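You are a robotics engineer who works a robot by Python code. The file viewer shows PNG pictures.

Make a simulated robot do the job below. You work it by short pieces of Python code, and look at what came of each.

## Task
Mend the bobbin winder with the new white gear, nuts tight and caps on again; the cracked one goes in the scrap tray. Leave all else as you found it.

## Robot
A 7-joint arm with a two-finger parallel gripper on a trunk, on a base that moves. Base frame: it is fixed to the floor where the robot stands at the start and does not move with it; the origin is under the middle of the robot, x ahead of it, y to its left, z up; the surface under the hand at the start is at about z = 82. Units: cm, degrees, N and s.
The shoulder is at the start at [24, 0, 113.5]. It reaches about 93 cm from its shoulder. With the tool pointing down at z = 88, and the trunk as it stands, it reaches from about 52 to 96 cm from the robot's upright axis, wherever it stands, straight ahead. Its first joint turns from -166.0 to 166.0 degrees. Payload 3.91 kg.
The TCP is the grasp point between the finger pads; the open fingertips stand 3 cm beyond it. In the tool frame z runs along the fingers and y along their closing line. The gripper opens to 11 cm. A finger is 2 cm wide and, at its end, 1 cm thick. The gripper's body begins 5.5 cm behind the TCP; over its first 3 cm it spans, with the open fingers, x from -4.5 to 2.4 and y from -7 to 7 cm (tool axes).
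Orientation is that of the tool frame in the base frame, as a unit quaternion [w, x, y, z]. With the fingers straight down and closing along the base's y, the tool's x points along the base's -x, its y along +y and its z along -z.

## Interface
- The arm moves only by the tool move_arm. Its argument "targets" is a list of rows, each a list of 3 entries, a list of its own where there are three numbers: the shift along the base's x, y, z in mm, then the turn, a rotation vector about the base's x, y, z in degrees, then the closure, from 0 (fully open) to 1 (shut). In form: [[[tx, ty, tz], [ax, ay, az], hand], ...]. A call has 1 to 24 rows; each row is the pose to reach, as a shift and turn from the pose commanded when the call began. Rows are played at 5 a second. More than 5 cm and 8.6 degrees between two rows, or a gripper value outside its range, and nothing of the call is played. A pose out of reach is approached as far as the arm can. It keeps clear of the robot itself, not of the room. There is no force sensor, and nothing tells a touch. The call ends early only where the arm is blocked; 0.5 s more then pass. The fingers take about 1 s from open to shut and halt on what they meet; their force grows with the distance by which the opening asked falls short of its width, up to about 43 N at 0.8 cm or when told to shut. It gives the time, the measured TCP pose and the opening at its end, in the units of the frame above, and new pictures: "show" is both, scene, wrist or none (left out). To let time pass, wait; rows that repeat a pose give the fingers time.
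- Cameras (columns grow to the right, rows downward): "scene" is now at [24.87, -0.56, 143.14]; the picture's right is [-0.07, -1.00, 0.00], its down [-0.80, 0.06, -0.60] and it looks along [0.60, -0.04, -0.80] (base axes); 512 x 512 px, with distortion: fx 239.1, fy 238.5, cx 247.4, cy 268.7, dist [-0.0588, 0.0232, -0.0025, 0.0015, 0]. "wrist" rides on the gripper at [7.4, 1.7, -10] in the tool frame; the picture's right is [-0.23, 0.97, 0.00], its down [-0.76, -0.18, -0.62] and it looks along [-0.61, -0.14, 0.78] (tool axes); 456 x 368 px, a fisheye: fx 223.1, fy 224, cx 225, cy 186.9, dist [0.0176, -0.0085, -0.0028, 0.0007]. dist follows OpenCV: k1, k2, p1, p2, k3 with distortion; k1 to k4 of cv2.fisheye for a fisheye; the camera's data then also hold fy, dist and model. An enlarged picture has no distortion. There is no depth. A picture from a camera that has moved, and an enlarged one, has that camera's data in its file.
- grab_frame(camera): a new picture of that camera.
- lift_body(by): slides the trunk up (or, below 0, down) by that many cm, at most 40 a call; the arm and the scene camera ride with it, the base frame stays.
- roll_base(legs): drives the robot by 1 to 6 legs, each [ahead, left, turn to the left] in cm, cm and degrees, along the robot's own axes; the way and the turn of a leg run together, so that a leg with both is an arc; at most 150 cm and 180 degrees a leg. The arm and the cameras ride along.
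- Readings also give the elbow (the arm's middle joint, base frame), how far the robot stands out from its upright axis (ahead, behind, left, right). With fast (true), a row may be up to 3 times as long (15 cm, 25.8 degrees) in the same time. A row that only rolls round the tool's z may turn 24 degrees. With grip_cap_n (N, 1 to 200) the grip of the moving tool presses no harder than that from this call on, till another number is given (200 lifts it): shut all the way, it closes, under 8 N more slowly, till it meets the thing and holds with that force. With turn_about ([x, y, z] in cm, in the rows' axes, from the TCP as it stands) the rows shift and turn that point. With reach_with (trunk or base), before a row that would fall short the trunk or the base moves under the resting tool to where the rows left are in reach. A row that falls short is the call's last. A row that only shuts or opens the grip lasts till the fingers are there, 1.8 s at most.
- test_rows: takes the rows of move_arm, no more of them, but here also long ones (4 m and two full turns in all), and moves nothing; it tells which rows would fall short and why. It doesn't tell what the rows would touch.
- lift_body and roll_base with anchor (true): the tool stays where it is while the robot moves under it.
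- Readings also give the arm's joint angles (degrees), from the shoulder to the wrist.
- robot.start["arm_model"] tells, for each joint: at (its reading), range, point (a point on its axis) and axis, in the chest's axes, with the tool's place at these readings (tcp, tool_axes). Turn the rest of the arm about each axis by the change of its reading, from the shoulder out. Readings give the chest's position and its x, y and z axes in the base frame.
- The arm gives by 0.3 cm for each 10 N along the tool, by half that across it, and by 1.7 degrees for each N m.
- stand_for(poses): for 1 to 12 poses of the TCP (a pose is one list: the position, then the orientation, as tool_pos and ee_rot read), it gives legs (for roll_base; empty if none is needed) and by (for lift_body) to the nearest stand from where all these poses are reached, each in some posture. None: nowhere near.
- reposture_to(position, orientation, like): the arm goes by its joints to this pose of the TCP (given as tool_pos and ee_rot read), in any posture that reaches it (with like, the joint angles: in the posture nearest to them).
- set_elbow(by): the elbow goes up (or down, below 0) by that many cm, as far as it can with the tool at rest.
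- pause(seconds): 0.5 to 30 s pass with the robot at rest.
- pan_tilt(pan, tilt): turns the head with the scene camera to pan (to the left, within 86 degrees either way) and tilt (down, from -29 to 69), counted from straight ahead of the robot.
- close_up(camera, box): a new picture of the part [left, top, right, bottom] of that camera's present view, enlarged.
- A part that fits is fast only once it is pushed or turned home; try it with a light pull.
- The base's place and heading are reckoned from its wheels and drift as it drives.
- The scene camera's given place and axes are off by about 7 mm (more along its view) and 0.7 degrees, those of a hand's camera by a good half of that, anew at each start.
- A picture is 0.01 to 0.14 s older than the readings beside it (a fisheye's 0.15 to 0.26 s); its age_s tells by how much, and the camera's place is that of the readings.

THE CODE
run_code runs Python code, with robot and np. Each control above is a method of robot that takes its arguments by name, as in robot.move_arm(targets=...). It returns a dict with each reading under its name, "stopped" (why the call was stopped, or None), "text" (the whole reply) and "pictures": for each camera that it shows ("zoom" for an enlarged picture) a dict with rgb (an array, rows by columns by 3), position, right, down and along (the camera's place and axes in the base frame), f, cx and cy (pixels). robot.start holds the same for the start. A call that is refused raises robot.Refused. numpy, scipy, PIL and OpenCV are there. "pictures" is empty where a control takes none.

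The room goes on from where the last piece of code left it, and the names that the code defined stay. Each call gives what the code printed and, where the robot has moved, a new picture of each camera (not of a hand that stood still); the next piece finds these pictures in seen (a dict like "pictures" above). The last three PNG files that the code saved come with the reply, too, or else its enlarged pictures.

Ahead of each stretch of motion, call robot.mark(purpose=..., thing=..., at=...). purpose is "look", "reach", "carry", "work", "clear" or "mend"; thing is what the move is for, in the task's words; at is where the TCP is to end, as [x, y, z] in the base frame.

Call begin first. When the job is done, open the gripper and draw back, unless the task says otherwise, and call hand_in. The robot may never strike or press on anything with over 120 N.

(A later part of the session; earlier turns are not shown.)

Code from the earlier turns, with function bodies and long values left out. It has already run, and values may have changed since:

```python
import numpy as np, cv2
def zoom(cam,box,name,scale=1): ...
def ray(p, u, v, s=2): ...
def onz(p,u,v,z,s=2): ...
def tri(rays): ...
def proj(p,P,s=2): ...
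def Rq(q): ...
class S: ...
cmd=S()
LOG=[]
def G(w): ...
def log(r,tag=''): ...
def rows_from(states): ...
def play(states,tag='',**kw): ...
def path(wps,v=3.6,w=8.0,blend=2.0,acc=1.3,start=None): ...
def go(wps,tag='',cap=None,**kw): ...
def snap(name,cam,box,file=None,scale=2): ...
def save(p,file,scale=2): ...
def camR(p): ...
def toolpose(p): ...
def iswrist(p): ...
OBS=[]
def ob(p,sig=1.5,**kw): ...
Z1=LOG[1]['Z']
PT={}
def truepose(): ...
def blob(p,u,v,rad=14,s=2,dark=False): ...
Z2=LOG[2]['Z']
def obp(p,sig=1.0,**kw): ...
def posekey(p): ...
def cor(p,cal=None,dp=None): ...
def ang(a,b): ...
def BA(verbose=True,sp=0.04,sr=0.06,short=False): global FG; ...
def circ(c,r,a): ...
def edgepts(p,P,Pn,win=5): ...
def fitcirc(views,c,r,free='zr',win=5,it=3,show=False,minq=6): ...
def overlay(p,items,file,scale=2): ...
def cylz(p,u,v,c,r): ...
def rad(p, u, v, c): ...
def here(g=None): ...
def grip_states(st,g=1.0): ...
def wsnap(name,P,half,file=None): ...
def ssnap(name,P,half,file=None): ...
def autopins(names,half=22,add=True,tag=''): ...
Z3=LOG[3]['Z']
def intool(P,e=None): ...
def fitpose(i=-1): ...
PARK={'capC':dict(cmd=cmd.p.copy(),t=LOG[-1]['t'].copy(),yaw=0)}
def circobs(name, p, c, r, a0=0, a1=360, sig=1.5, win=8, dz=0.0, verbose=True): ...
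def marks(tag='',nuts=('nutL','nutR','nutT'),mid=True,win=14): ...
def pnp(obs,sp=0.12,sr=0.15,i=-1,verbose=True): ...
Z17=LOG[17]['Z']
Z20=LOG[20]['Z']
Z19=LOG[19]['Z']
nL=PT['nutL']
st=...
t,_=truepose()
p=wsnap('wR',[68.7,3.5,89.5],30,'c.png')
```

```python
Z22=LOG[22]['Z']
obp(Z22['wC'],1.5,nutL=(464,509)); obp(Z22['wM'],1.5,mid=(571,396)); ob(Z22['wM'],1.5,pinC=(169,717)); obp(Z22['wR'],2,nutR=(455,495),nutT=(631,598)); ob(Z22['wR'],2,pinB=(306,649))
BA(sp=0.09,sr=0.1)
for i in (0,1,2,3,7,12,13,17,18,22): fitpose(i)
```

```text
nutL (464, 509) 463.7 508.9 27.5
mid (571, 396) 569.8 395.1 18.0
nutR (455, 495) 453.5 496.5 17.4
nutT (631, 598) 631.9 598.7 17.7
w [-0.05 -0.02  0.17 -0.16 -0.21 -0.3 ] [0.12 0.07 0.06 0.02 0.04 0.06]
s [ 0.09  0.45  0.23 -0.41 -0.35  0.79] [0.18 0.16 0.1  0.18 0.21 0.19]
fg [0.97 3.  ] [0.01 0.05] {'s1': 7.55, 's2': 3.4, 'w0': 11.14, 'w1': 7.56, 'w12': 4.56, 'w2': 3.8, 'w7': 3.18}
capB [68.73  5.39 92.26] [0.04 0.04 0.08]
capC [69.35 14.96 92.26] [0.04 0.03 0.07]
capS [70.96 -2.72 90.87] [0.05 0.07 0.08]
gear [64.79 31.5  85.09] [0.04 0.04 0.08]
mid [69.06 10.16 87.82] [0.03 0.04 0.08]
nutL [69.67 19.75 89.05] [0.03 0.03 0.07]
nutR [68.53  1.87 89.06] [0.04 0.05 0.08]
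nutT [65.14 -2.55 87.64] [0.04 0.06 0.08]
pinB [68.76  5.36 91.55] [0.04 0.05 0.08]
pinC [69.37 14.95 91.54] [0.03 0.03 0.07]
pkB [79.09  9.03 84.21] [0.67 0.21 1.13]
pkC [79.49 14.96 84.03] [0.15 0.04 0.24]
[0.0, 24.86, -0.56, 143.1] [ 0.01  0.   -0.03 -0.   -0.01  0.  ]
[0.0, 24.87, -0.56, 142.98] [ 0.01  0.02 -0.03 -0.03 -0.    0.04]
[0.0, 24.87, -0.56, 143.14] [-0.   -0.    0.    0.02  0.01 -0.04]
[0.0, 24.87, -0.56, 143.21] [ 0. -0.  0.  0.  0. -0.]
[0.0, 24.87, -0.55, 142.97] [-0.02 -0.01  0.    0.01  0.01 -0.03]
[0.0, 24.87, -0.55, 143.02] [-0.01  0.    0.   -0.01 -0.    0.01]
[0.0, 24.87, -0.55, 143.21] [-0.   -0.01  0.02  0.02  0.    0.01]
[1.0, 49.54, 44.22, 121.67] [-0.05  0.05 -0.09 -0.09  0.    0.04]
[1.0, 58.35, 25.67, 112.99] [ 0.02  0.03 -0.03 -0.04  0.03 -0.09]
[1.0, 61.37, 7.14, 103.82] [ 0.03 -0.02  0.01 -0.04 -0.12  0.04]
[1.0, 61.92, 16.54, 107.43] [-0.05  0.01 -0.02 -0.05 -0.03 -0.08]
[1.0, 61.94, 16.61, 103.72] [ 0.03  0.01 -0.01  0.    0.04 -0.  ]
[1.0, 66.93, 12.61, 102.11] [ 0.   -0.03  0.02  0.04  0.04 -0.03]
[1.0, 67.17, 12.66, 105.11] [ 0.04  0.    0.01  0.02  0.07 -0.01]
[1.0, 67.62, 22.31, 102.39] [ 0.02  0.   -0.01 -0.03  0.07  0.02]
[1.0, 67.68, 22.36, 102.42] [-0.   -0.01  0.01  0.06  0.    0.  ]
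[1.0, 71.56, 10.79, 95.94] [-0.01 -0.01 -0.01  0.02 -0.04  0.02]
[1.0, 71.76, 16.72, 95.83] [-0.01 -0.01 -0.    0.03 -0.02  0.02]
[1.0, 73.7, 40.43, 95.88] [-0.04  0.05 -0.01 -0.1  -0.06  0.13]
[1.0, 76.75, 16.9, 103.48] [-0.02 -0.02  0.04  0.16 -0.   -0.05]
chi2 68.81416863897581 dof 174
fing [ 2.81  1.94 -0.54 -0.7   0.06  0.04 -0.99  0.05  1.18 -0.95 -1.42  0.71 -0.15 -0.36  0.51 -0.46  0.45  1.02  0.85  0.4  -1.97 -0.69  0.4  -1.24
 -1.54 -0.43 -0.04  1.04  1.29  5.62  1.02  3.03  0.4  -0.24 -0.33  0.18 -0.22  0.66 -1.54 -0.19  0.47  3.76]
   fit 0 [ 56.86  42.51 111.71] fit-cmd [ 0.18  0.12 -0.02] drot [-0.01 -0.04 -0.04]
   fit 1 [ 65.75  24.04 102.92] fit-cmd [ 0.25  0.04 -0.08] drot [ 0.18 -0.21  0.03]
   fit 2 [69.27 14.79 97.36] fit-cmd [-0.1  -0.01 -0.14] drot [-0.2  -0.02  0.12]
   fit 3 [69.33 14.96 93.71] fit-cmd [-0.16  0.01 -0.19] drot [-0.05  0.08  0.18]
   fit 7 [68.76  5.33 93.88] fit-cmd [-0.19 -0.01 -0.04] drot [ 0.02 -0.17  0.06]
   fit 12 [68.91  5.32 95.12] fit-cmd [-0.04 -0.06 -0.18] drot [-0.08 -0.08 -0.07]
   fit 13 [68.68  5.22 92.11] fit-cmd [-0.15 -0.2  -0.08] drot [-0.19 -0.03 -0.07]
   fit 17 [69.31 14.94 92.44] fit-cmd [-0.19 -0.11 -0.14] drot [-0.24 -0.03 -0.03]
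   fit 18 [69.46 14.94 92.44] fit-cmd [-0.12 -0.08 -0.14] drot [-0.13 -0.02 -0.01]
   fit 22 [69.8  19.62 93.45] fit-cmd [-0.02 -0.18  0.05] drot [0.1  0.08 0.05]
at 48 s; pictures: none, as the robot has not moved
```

```python
st=path([(69.73,19.89,91.28,-188,G(3.6),1.0)])
play(grip_states(st),'grip nut L',grip_cap_n=200)
def look(half=40,dz=2.4,files=('a.png','b.png','c.png'),others=True):
    t,_=truepose()
    p=wsnap('wC',t-[0,0,dz],half,files[0]); 
    return t
t=look()
p=wsnap('wM',[69.2,12.5,89.5],50,'b.png'); print(proj(cor(p),[PT['pinC'],PT['mid']]),proj(cor(LOG[-1]['Z']['wC']),[PT['nutL']]))
ssnap('sC',PT['nutL'],16,'c.png')
```

```text
[23] grip nut L t=50.1 cmd=[69.73 19.89 91.28] yaw=-188.0 read-cmd=[-0.11 -0.08  0.1 ] drot=[ 0.    0.   -0.02] w=2.34 J=[-75.5  88.3  91.6 104.1 -88.  -88.9 159.3] chestz=113.83 stopped=None
   true [69.54 19.72 91.19] true-cmd [-0.19 -0.17 -0.09] drot [0.03 0.15 0.1 ]
[[166.71 701.87]
 [542.5  376.22]] [[440.77 476.37]]
at 50 s; pictures: scene, wrist, a.png, b.png, c.png
```

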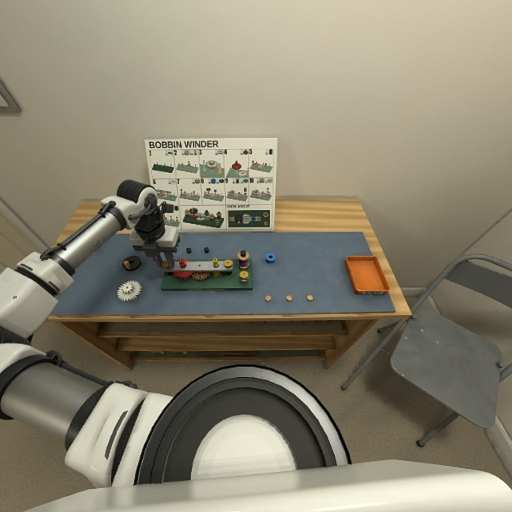

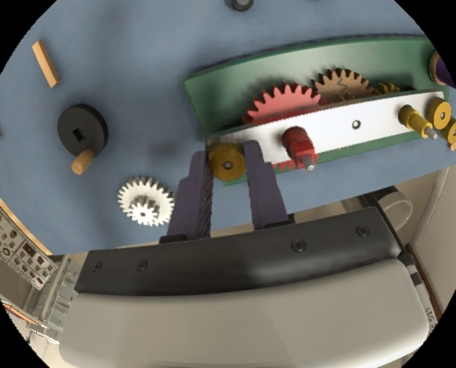

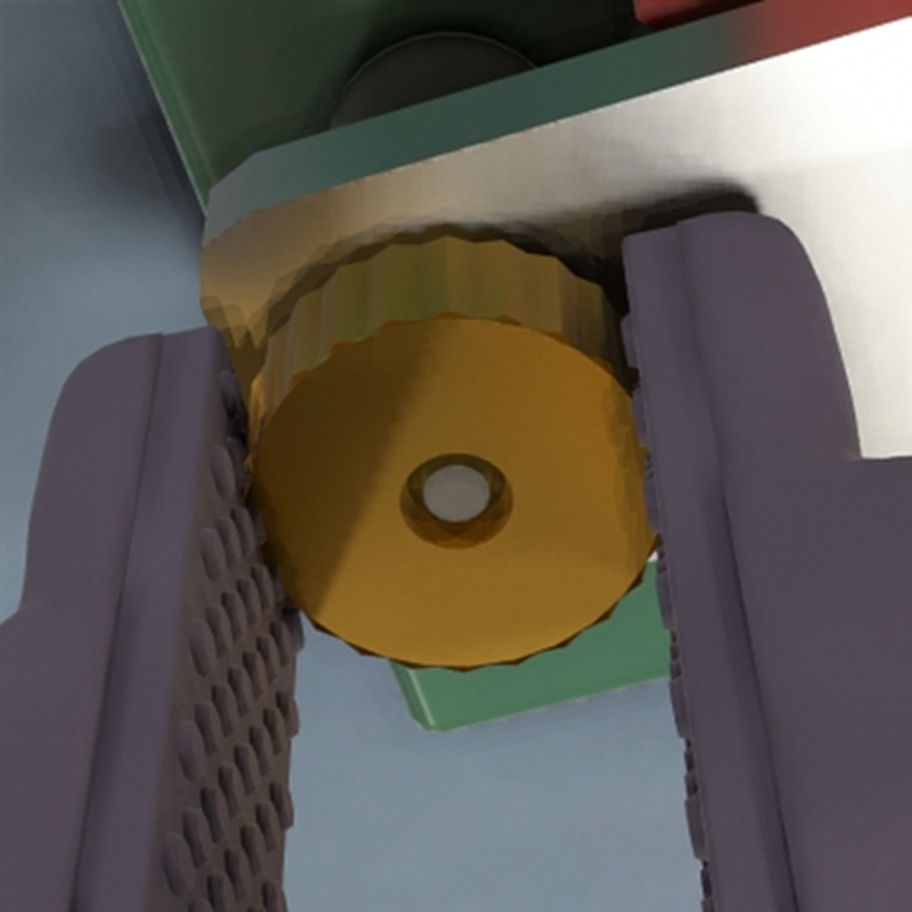

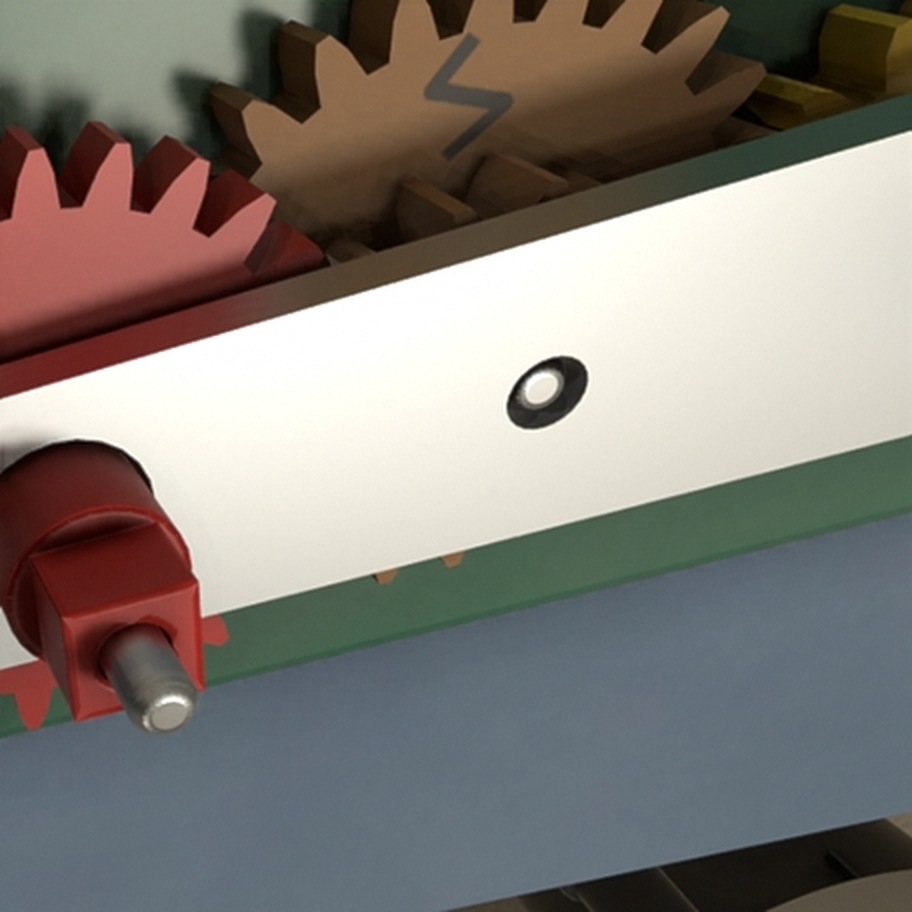

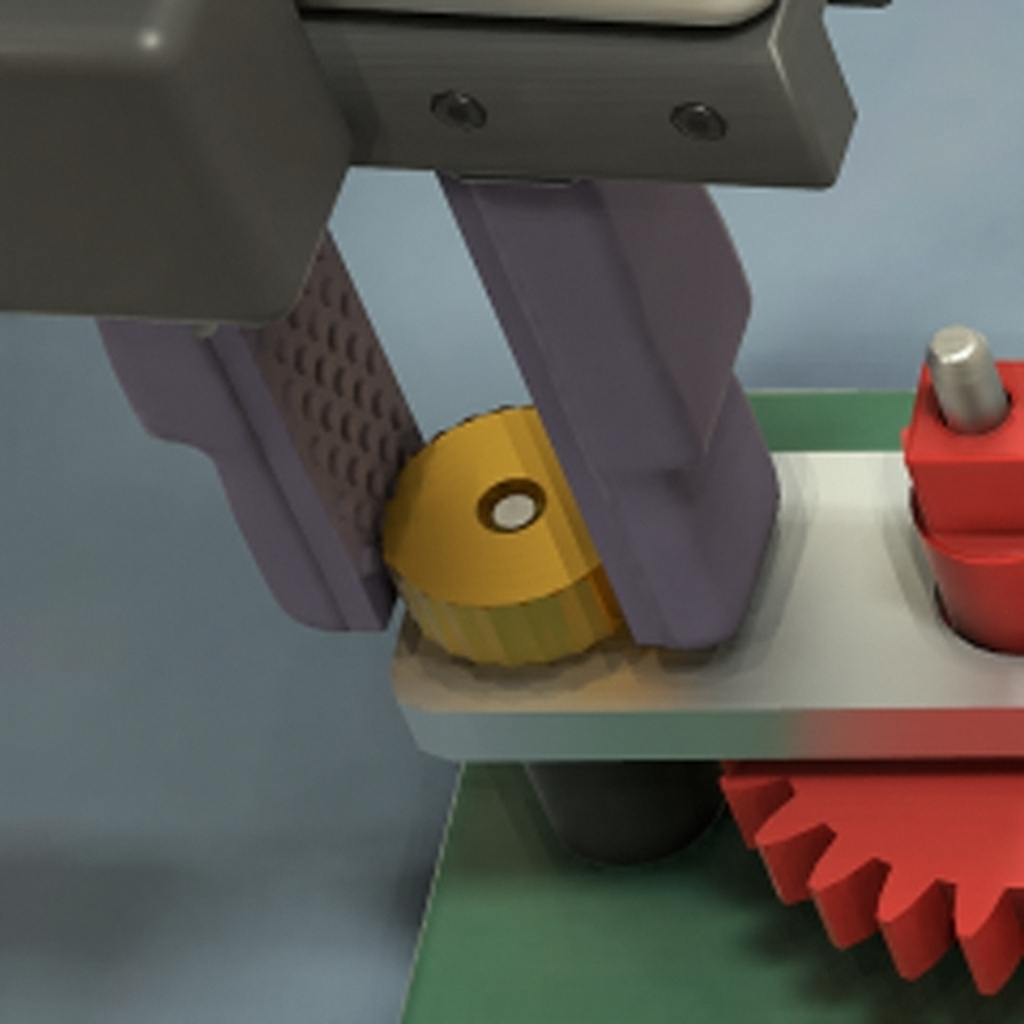

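```python
Z23=LOG[23]['Z']
pnp([(PT['nutL'],Z23['wC'],456,492,1.5),(PT['pinC'],Z23['wM'],168,712,1.5),(PT['mid'],Z23['wM'],540,386,1.5)])
print('stud in tool',intool(PT['nutL']))
x,n,m=fitcirc([(Z23['wC'],-55,45),(Z23['wC'],125,225)],PT['nutL']+[0,0,.08],1.22,'xy',win=6); print(x,n,m,intool(x[:3]))
def turn(dyaw,dz=0.0,step=20,dxy=(0,0)):
    n=max(2,int(np.ceil(abs(dyaw)/step))+2)
    wgt=np.ones(n); wgt[0]=0.35; wgt[-1]=0.35
    if n>4: wgt[1]=0.75; wgt[-2]=0.75
    s=np.cumsum(wgt)/wgt.sum()
    return [(cmd.p[0]+dxy[0]*a,cmd.p[1]+dxy[1]*a,cmd.p[2]+dz*a,cmd.yaw+dyaw*a,cmd.g) for a in s]
robot.mark(purpose='work',thing='left nut',at=[69.7,19.75,91.3])
play(turn(180,step=18),'unscrew L 180')
robot.pause(seconds=0.5)
t=look()
p=wsnap('wM',[69.2,12.5,89.5],50,'b.png'); print(proj(cor(p),[PT['pinC'],PT['mid']]),proj(cor(LOG[-1]['Z']['wC']),[PT['nutL']]))
ssnap('sC',PT['nutL'],16,'c.png')
```

```text
pnp [ 0.    0.   -0.13  0.18  0.01  0.08] res [-0.51 -0.15  0.61 -0.45  0.09  0.71]
   fit -1 [69.72 19.74 91.27] fit-cmd [-0.01 -0.15 -0.01] drot [ 0.03  0.16 -0.03]
stud in tool [-0.04 -0.01  2.22]
[69.66 19.75 89.13  1.22] 44 0.48 [-0.06 -0.    2.14]
[24] unscrew L 180 t=52.9 cmd=[69.73 19.89 91.28] yaw=-8.0 read-cmd=[-0.16 -0.14  0.06] drot=[-0.12 -0.11  0.2 ] w=2.34 J=[-75.7  87.8  90.5 104.3 -87.7 -90.  -20.6] chestz=113.43 stopped=None
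   true [69.62 19.75 91.26] true-cmd [-0.11 -0.14 -0.02] drot [-0.   -0.11  0.1 ]
[[688.71 539.66]
 [373.88 395.08]] [[458.4  490.26]]
at 53 s; pictures: scene, wrist, a.png, b.png, c.png
```

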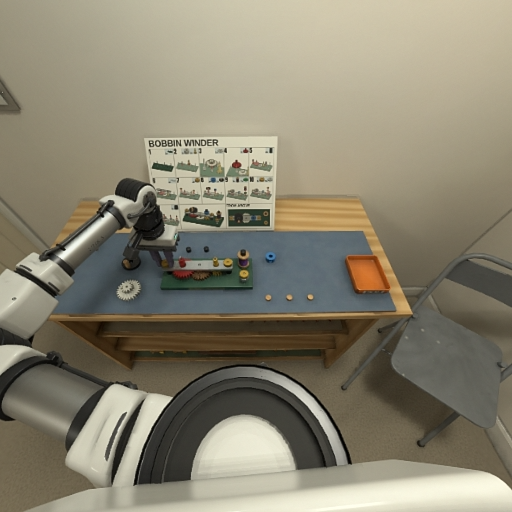

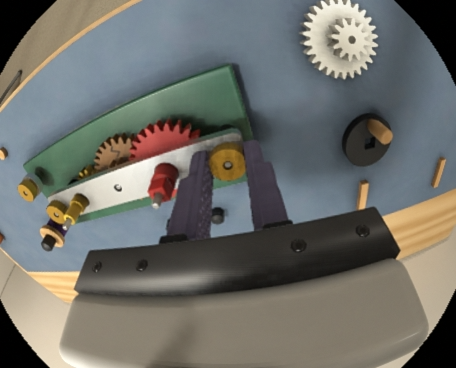

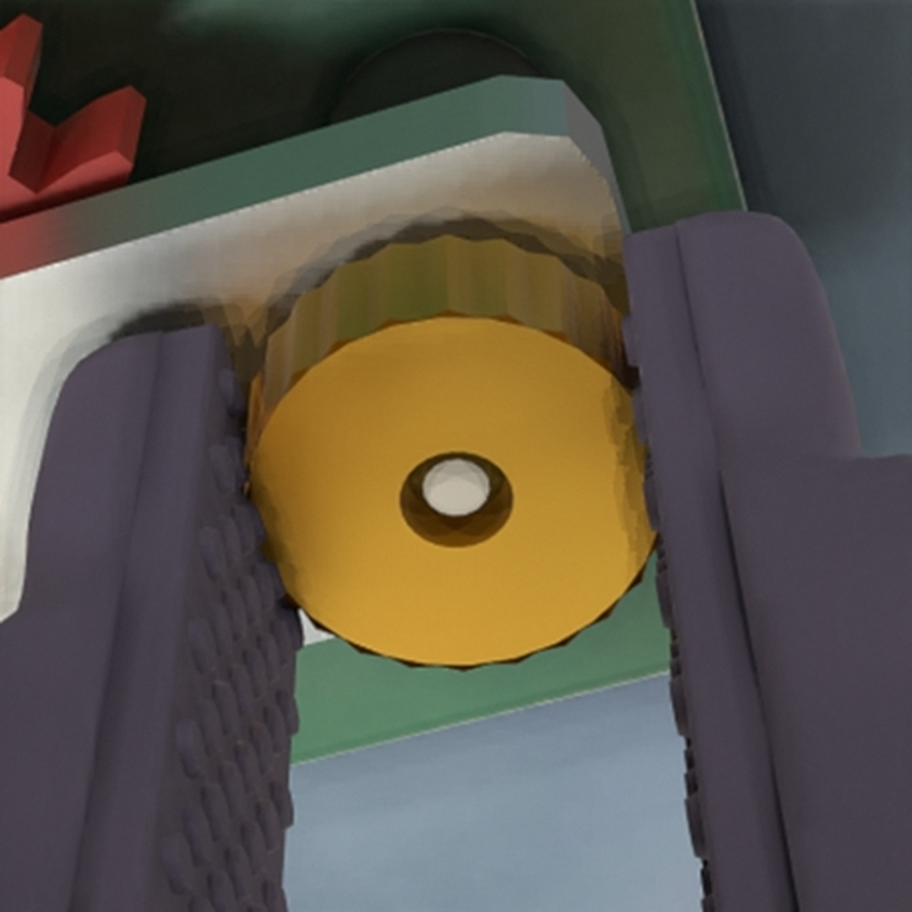

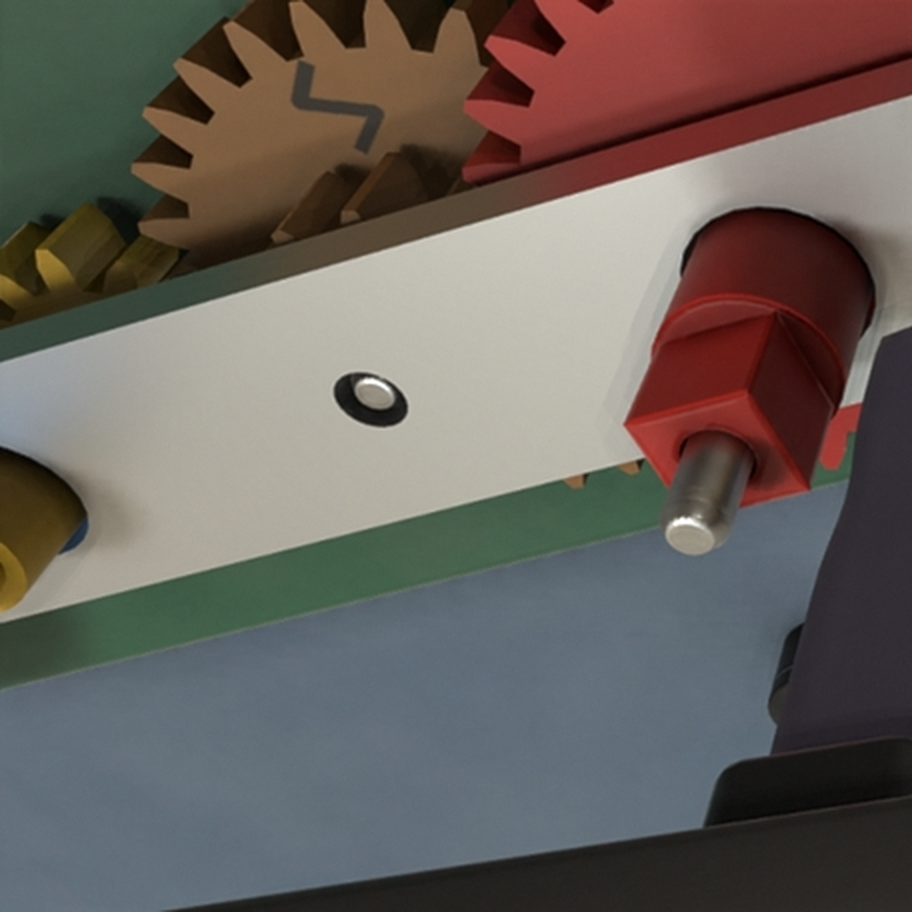

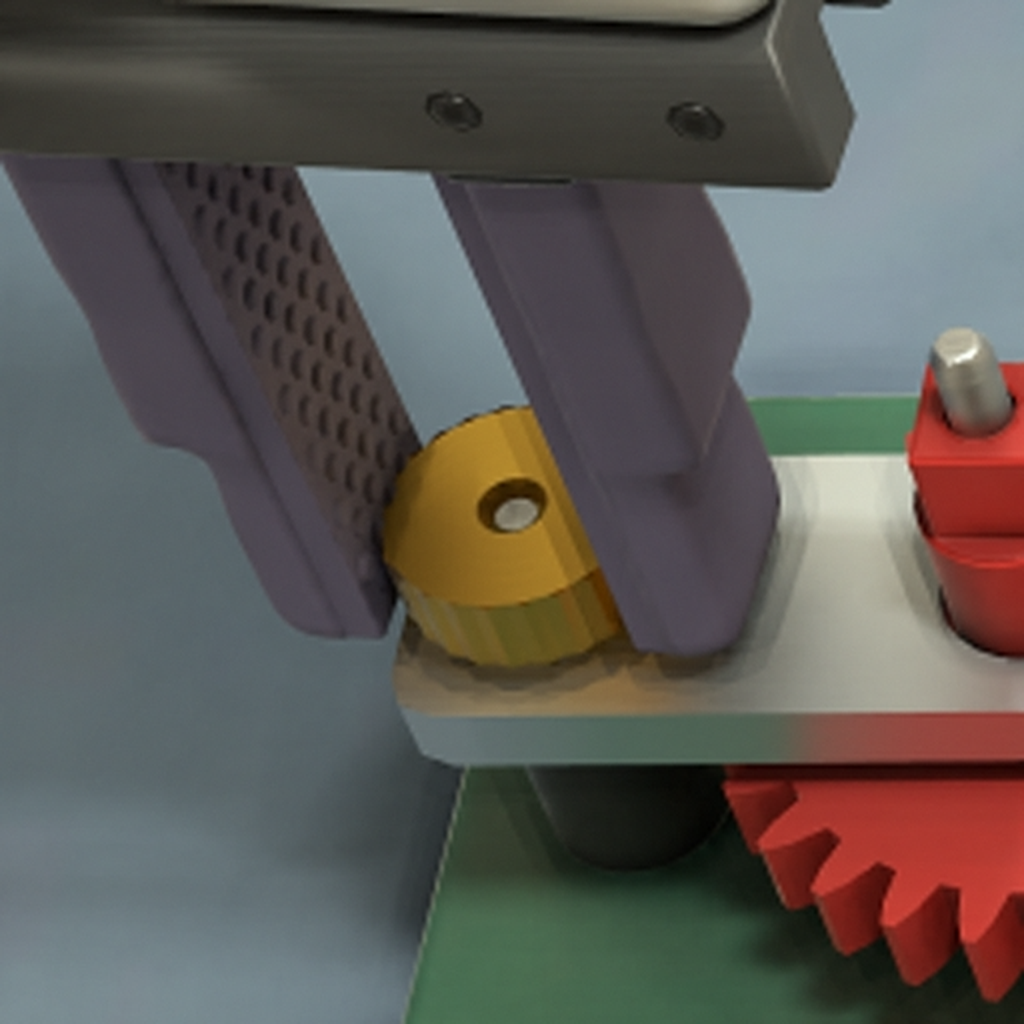

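```python
Z24=LOG[24]['Z']
def nutdepth(p,u,v):
    # stud tip relative to the nut's top, both in the tool frame (nut held in the grip)
    t,Rt=toolpose(cor(p,{'w':np.zeros(6)}))
    c=t+Rt@np.array([NX,0,NZ])
    x,n,m=fitcirc([(p,cmd.yaw+180-50,cmd.yaw+180+50),(p,cmd.yaw-45,cmd.yaw+45)],c,1.22,'xy',win=6)
    a,b,r=blob(p,u,v,rad=30)
    return Rt.T@(x[:3]-t), x[2]-rad(p,a,b,x)[1], (a,b,r)
NX,NZ=-0.06,2.14
print(nutdepth(Z24['wC'],456,487))
y0=cmd.yaw; cmd.yaw=-188; print(nutdepth(Z23['wC'],456,492)); cmd.yaw=y0
try:
    play(turn(144,dz=0.22,step=18),'unscrew L 324')
except robot.Refused as ex:
    print('refused',ex)
robot.pause(seconds=0.5)
t=look()
ssnap('sC',PT['nutL'],16,'c.png')
```

```text
(array([-0.06, -0.01,  2.14]), np.float64(0.13495469954457917), (np.float64(455.7157676348548), np.float64(487.2807745504841), np.float64(30.340603007249587)))
(array([-0.06, -0.  ,  2.14]), np.float64(0.08866465829045467), (np.float64(455.9368456602499), np.float64(492.9540695710908), np.float64(30.700416495386577)))
[25] unscrew L 324 t=55.8 cmd=[69.73 19.89 91.5 ] yaw=136.0 read-cmd=[-0.11 -0.16 -0.12] drot=[-0.04 -0.11 -0.05] w=2.34 J=[ -75.7   85.    88.3  104.3  -85.6  -92.7 -164.5] chestz=113.46 stopped=None
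   true [69.49 19.74 91.45] true-cmd [-0.24 -0.15 -0.05] drot [-0.05 -0.12  0.1 ]
at 56 s; pictures: scene, wrist, a.png, c.png
```

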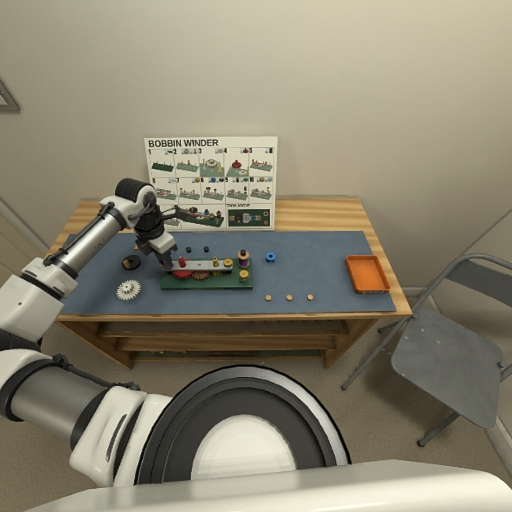

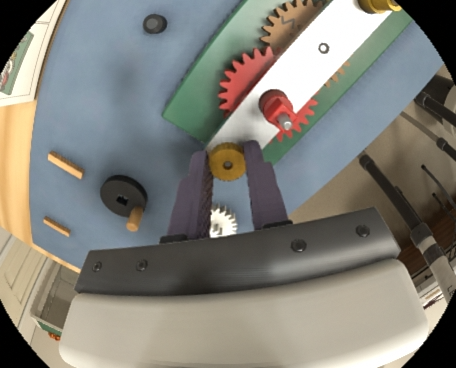

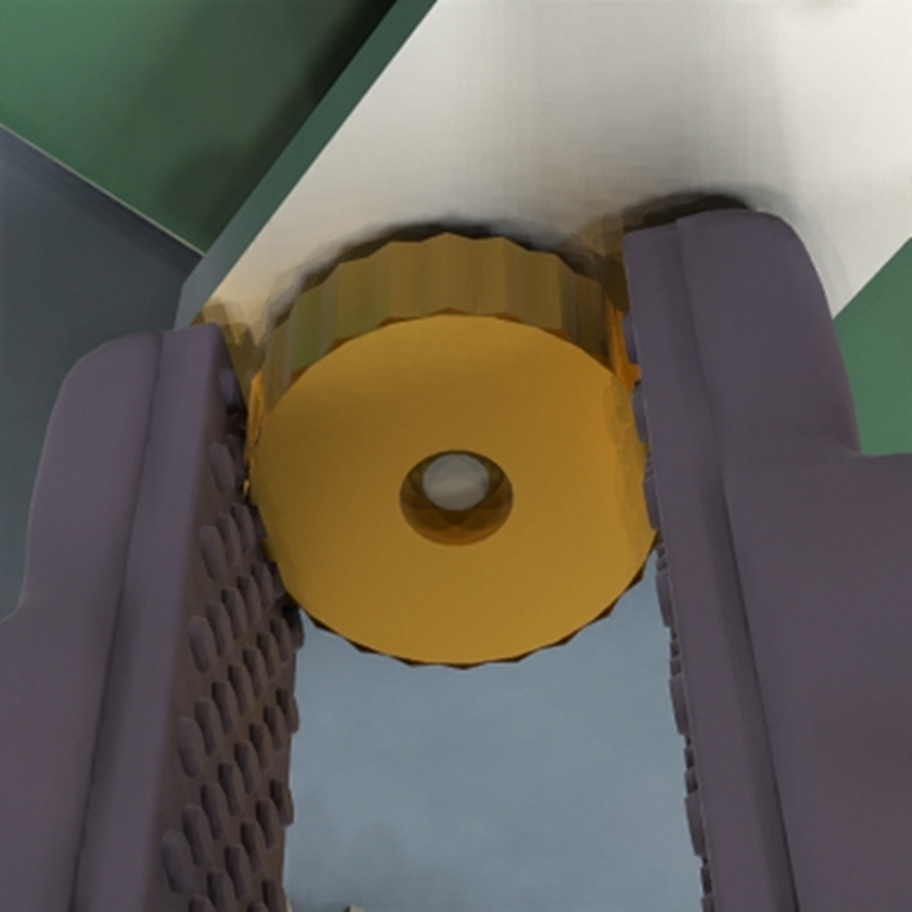

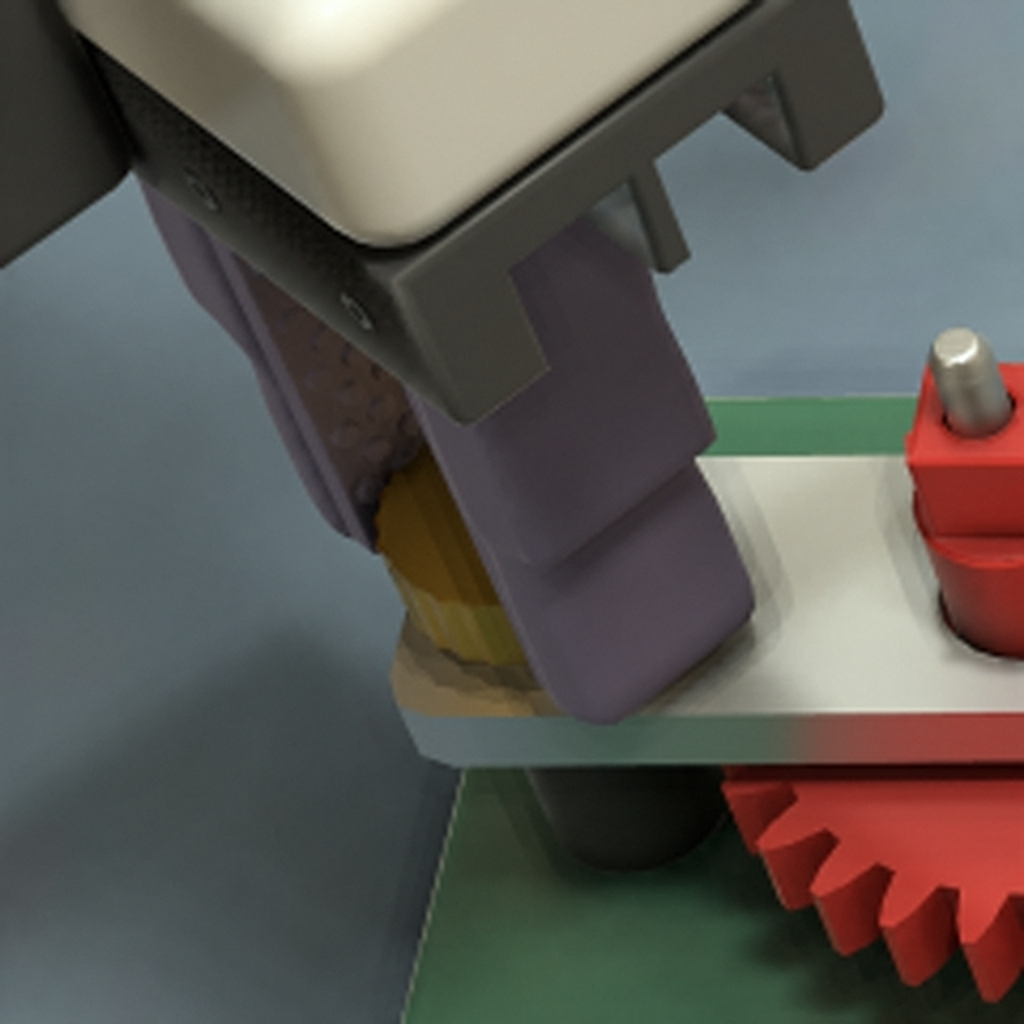

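```python
Z25=LOG[25]['Z']; print(nutdepth(Z25['wC'],456,481))
def regrip(dyaw,dz,w=3.4,cap=200,tag='regrip',dxy=(0,0)):
    play([here(G(w))],'open')
    st=turn(dyaw,dz=dz,step=23.5,dxy=dxy)
    return play(grip_states(st),tag,grip_cap_n=cap)
regrip(-324,-0.13)
t=look(files=('b.png',))
print(nutdepth(LOG[-1]['Z']['wC'],456,481))
play(turn(324,dz=0.24,step=21),'unscrew L 648')
robot.pause(seconds=0.5)
t=look()
print(nutdepth(LOG[-1]['Z']['wC'],456,475))
```

```text
(array([-0.05, -0.01,  2.14]), np.float64(0.18180014383193566), (np.float64(455.24582593250443), np.float64(481.14813499111904), np.float64(29.93396615230549)))
[26] open t=57.1 cmd=[69.73 19.89 91.5 ] yaw=136.0 read-cmd=[-0.16 -0.09 -0.13] drot=[-0.09 -0.21  0.1 ] w=3.42 J=[ -75.8   84.9   88.3  104.4  -85.5  -92.7 -164.5] chestz=113.46 stopped=None
[27] regrip t=61.4 cmd=[69.73 19.89 91.37] yaw=-188.0 read-cmd=[-0.15 -0.13 -0.06] drot=[-0.24 -0.1  -0.49] w=2.23 J=[-75.7  88.3  91.4 104.2 -88.1 -89.  159.8] chestz=113.78 stopped=None
   true [69.5  19.83 91.28] true-cmd [-0.23 -0.06 -0.09] drot [-0.12  0.05 -0.39]
(array([-0.05,  0.02,  2.14]), np.float64(0.17964053123655788), (np.float64(458.7258064516129), np.float64(481.5532959326788), np.float64(30.130048048354833)))
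[28] unscrew L 648 t=65.4 cmd=[69.73 19.89 91.61] yaw=136.0 read-cmd=[-0.12 -0.11 -0.14] drot=[-0.04 -0.11  0.21] w=2.16 J=[ -75.7   85.6   88.8  104.4  -86.   -92.1 -164.6] chestz=113.55 stopped=None
   true [69.59 19.71 91.34] true-cmd [-0.14 -0.18 -0.27] drot [ 0.04 -0.13  0.19]
(array([-0.07, -0.01,  2.14]), np.float64(0.48461454698954753), (np.float64(455.83381235885855), np.float64(458.16485321289264), np.float64(55.68639790112563)))
at 66 s; pictures: scene, wrist, b.png, a.png
```

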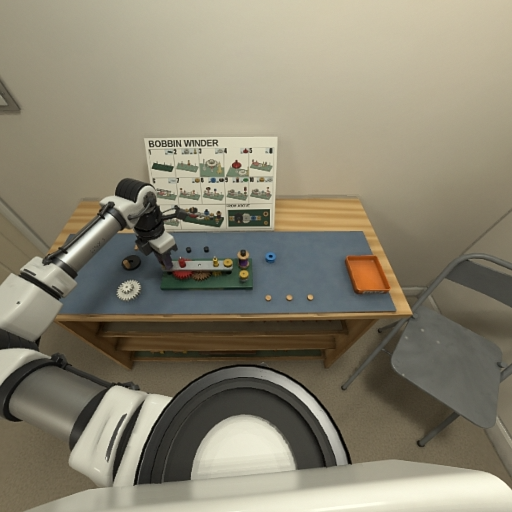

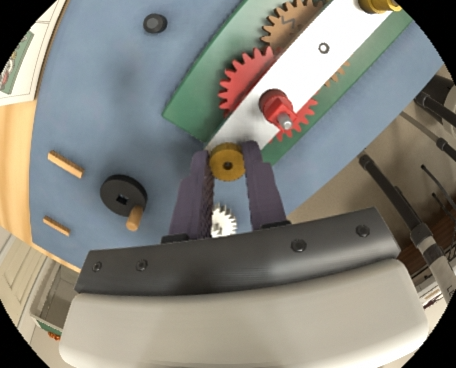

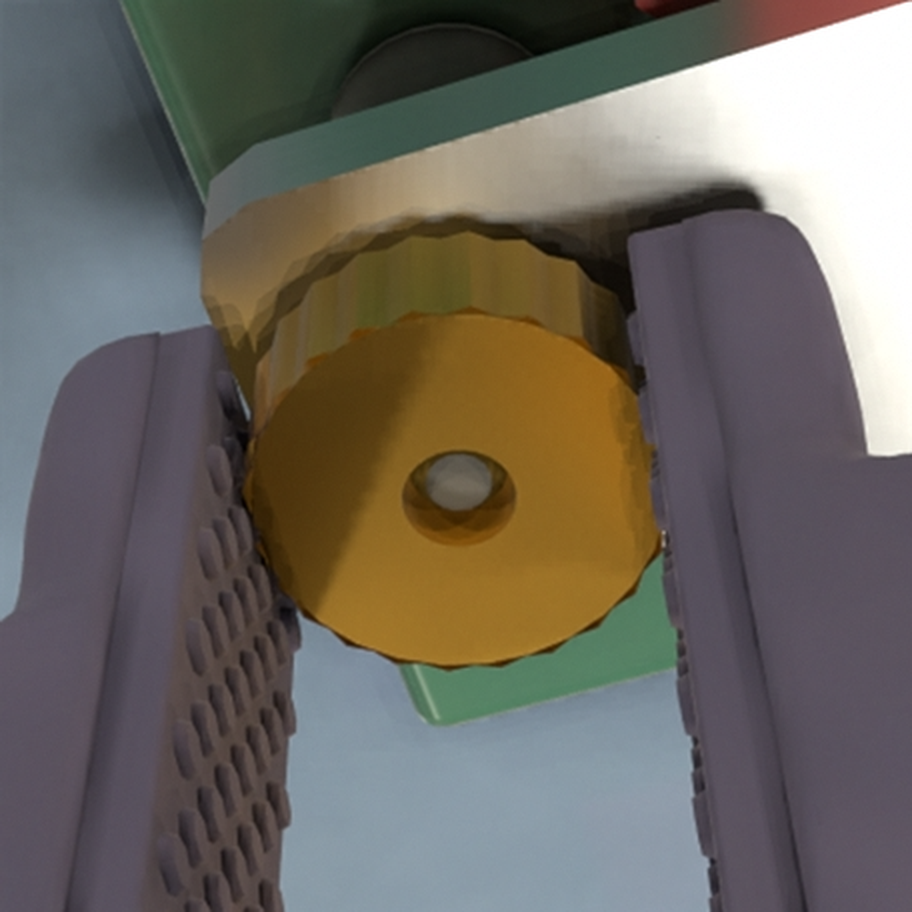

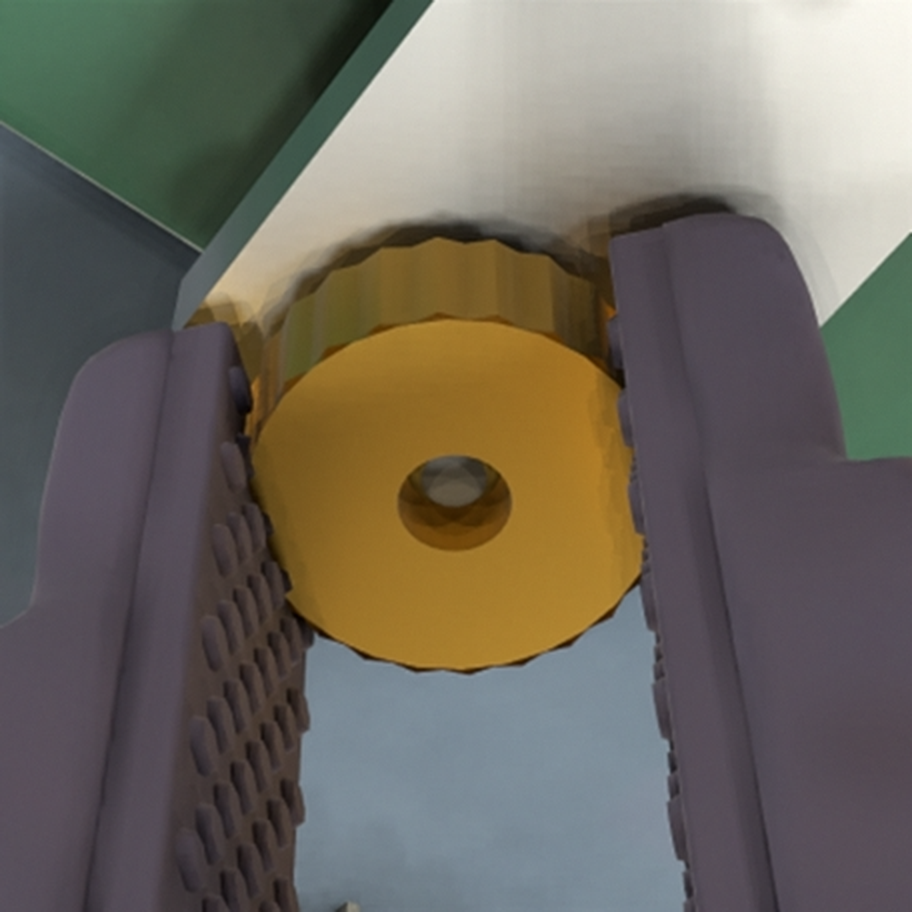

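```python
regrip(-324,-0.13,cap=25)
play(turn(324,dz=0.26,step=21),'unscrew L 972')
robot.pause(seconds=0.5)
t=look()
p=wsnap('wM',[69.2,12.5,89.5],55,'b.png'); print(proj(cor(p),[PT['pinC'],PT['mid']]))
```

```text
[29] open t=66.6 cmd=[69.73 19.89 91.61] yaw=136.0 read-cmd=[-0.22  0.05 -0.24] drot=[ 0.06 -0.15  0.31] w=3.38 J=[ -75.9   85.7   88.8  104.4  -86.   -92.2 -164.7] chestz=113.55 stopped=None
[30] regrip t=71.1 cmd=[69.73 19.89 91.48] yaw=-188.0 read-cmd=[-0.11 -0.1   0.03] drot=[ 0.13  0.22 -0.26] w=2.29 J=[-75.5  88.7  91.9 104.1 -88.3 -88.8 159.4] chestz=114.02 stopped=None
[31] unscrew L 972 t=75.1 cmd=[69.73 19.89 91.74] yaw=136.0 read-cmd=[-0.16  0.06 -0.24] drot=[0.19 0.17 0.1 ] w=2.21 J=[ -75.5   81.8   86.6  104.2  -82.7  -95.5 -164.3] chestz=114.03 stopped=None
   true [69.61 19.74 91.48] true-cmd [-0.12 -0.15 -0.26] drot [0.16 0.14 0.11]
[[213.31 851.21]
 [492.04 318.32]]
at 76 s; pictures: scene, wrist, a.png, b.png
```

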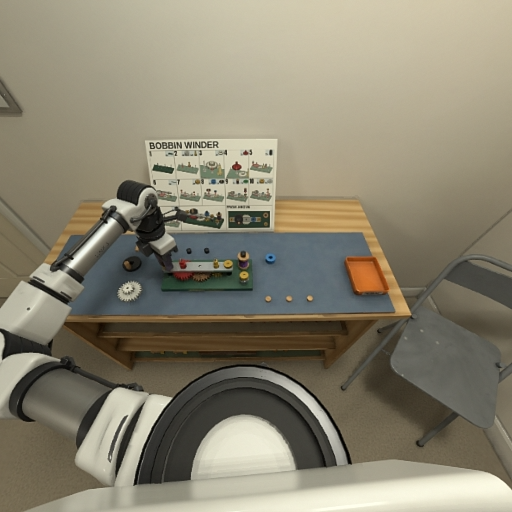

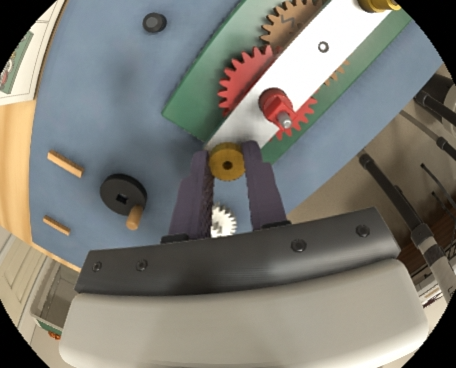

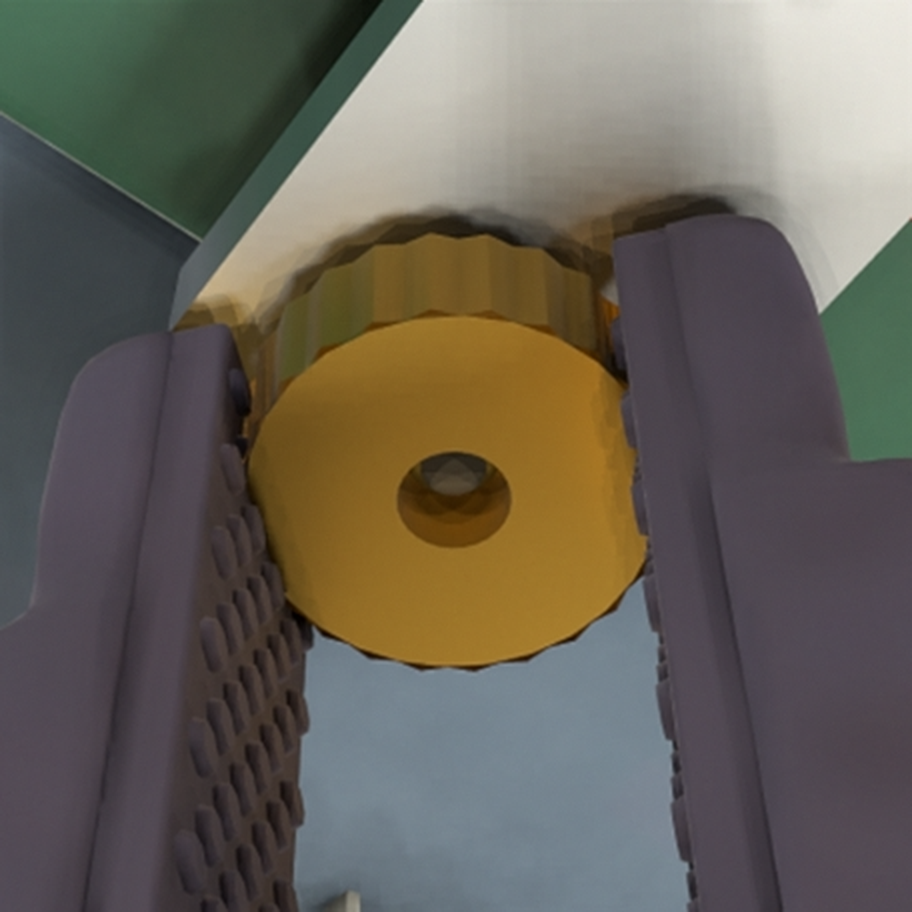

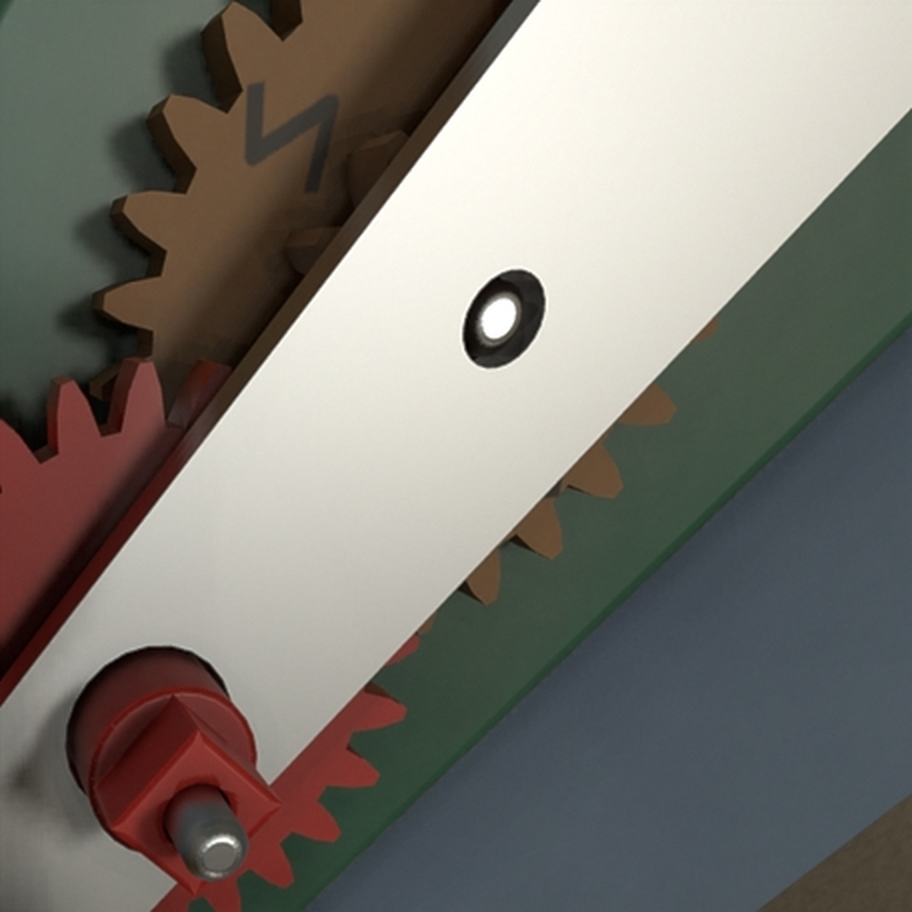

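```python
regrip(-324,-0.16,cap=25)
play(turn(324,dz=0.28,step=21),'unscrew L 1296')
robot.pause(seconds=0.5)
t=look()
p=wsnap('wM',[69.2,12.5,89.5],55,'b.png'); print(proj(cor(p),[PT['pinC'],PT['mid']]))
```

```text
[32] open t=76.4 cmd=[69.73 19.89 91.74] yaw=136.0 read-cmd=[-0.17  0.04 -0.02] drot=[0.19 0.17 0.06] w=3.39 J=[ -75.4   81.9   86.4  104.2  -82.9  -95.6 -164.2] chestz=114.04 stopped=None
[33] regrip t=80.8 cmd=[69.73 19.89 91.58] yaw=-188.0 read-cmd=[-0.15  0.03 -0.07] drot=[ 0.01  0.11 -0.02] w=2.29 J=[-75.6  89.1  91.6 104.2 -88.8 -88.8 159.5] chestz=113.45 stopped=None
[34] unscrew L 1296 t=84.8 cmd=[69.73 19.89 91.86] yaw=136.0 read-cmd=[-0.08 -0.07 -0.19] drot=[-0.21  0.09  0.06] w=2.21 J=[ -75.5   82.6   86.6  104.1  -83.8  -95.1 -164.2] chestz=113.89 stopped=None
   true [69.6  19.83 91.6 ] true-cmd [-0.13 -0.06 -0.26] drot [-0.14  0.15  0.15]
[[216.29 846.84]
 [487.79 325.63]]
at 85 s; pictures: scene, wrist, a.png, b.png
```

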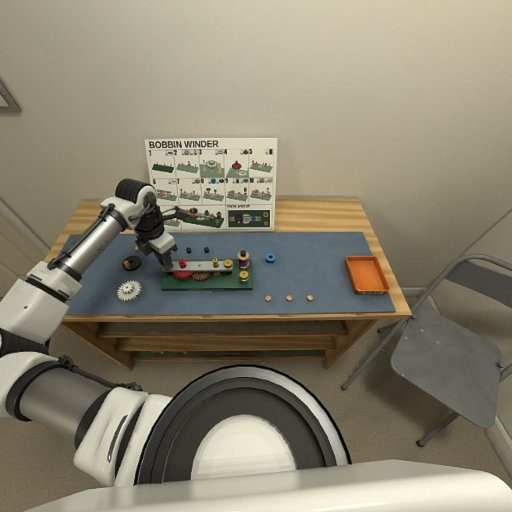

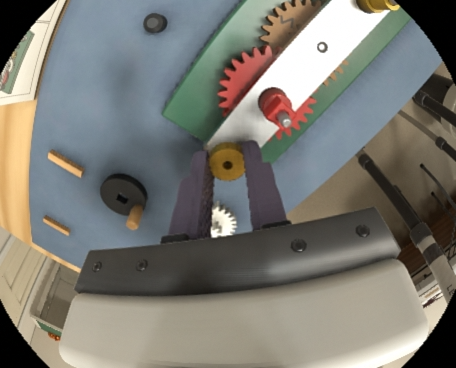

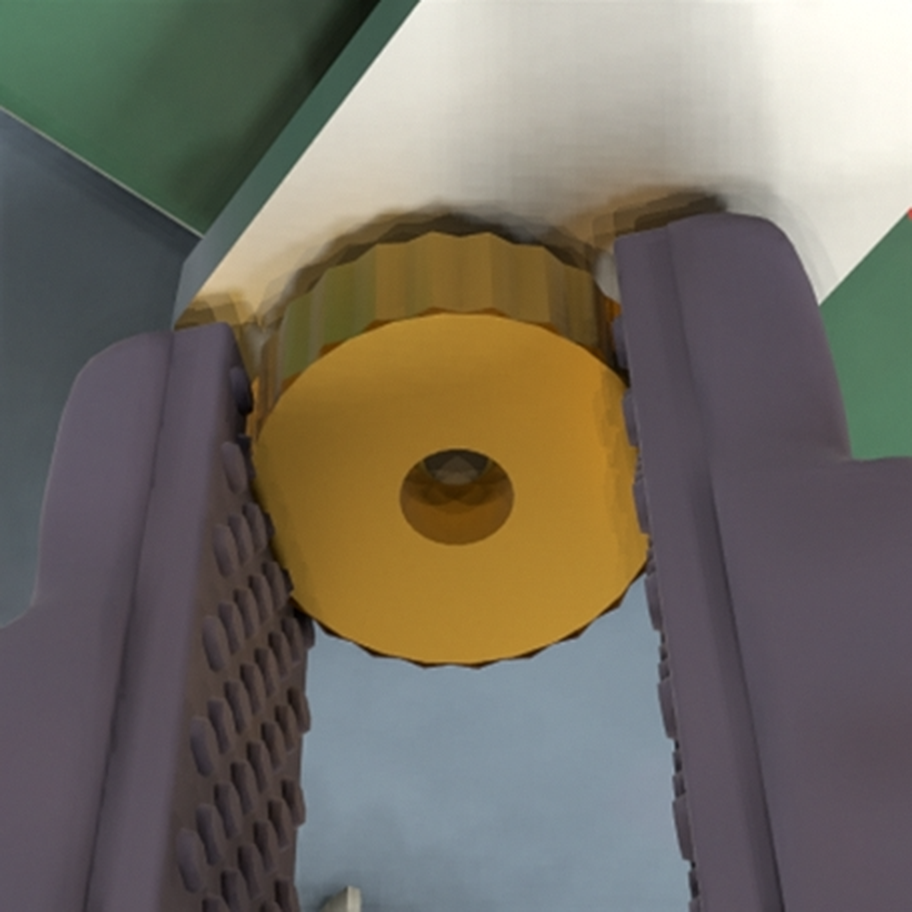

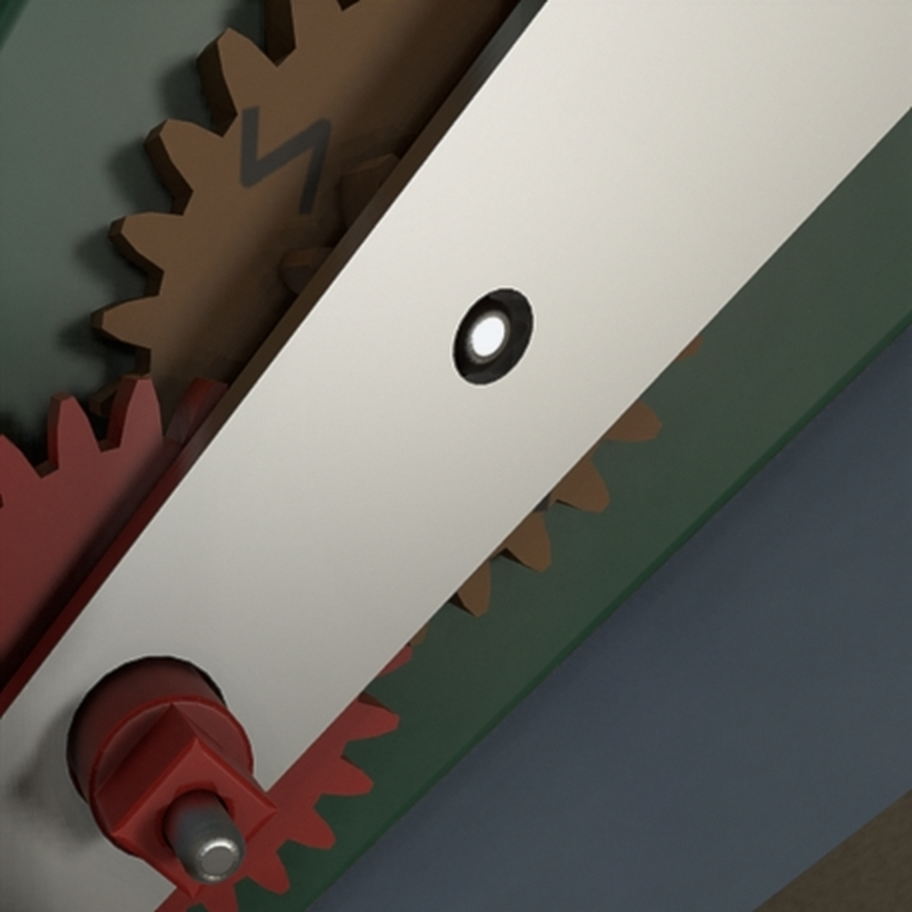

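```python
def stroke(tag,back=-0.18,up=0.28,dy=324,cap=25):
    regrip(-dy,back,cap=cap)
    play(turn(dy,dz=up,step=21),tag)
    robot.pause(seconds=0.5)
    return look()
t=stroke('unscrew L 1620')
```

```text
[35] open t=86.1 cmd=[69.73 19.89 91.86] yaw=136.0 read-cmd=[-0.02  0.09  0.07] drot=[-0.21  0.09  0.21] w=3.41 J=[ -75.4   82.8   86.4  103.8  -84.   -95.3 -164.1] chestz=113.89 stopped=None
[36] regrip t=90.6 cmd=[69.73 19.89 91.68] yaw=-188.0 read-cmd=[-0.15  0.    0.  ] drot=[-0.21  0.24  0.09] w=2.29 J=[-75.7  87.7  91.2 104.  -87.7 -89.5 159.5] chestz=114.23 stopped=None
[37] unscrew L 1620 t=94.6 cmd=[69.73 19.89 91.96] yaw=136.0 read-cmd=[-0.02  0.01 -0.02] drot=[-0.11  0.04  0.21] w=2.2 J=[ -75.5   83.1   87.   104.   -84.1  -94.7 -164.4] chestz=114.11 stopped=None
   true [69.63 19.85 91.92] true-cmd [-0.1  -0.04 -0.04] drot [-0.02  0.24  0.19]
at 95 s; pictures: scene, wrist, a.png
```

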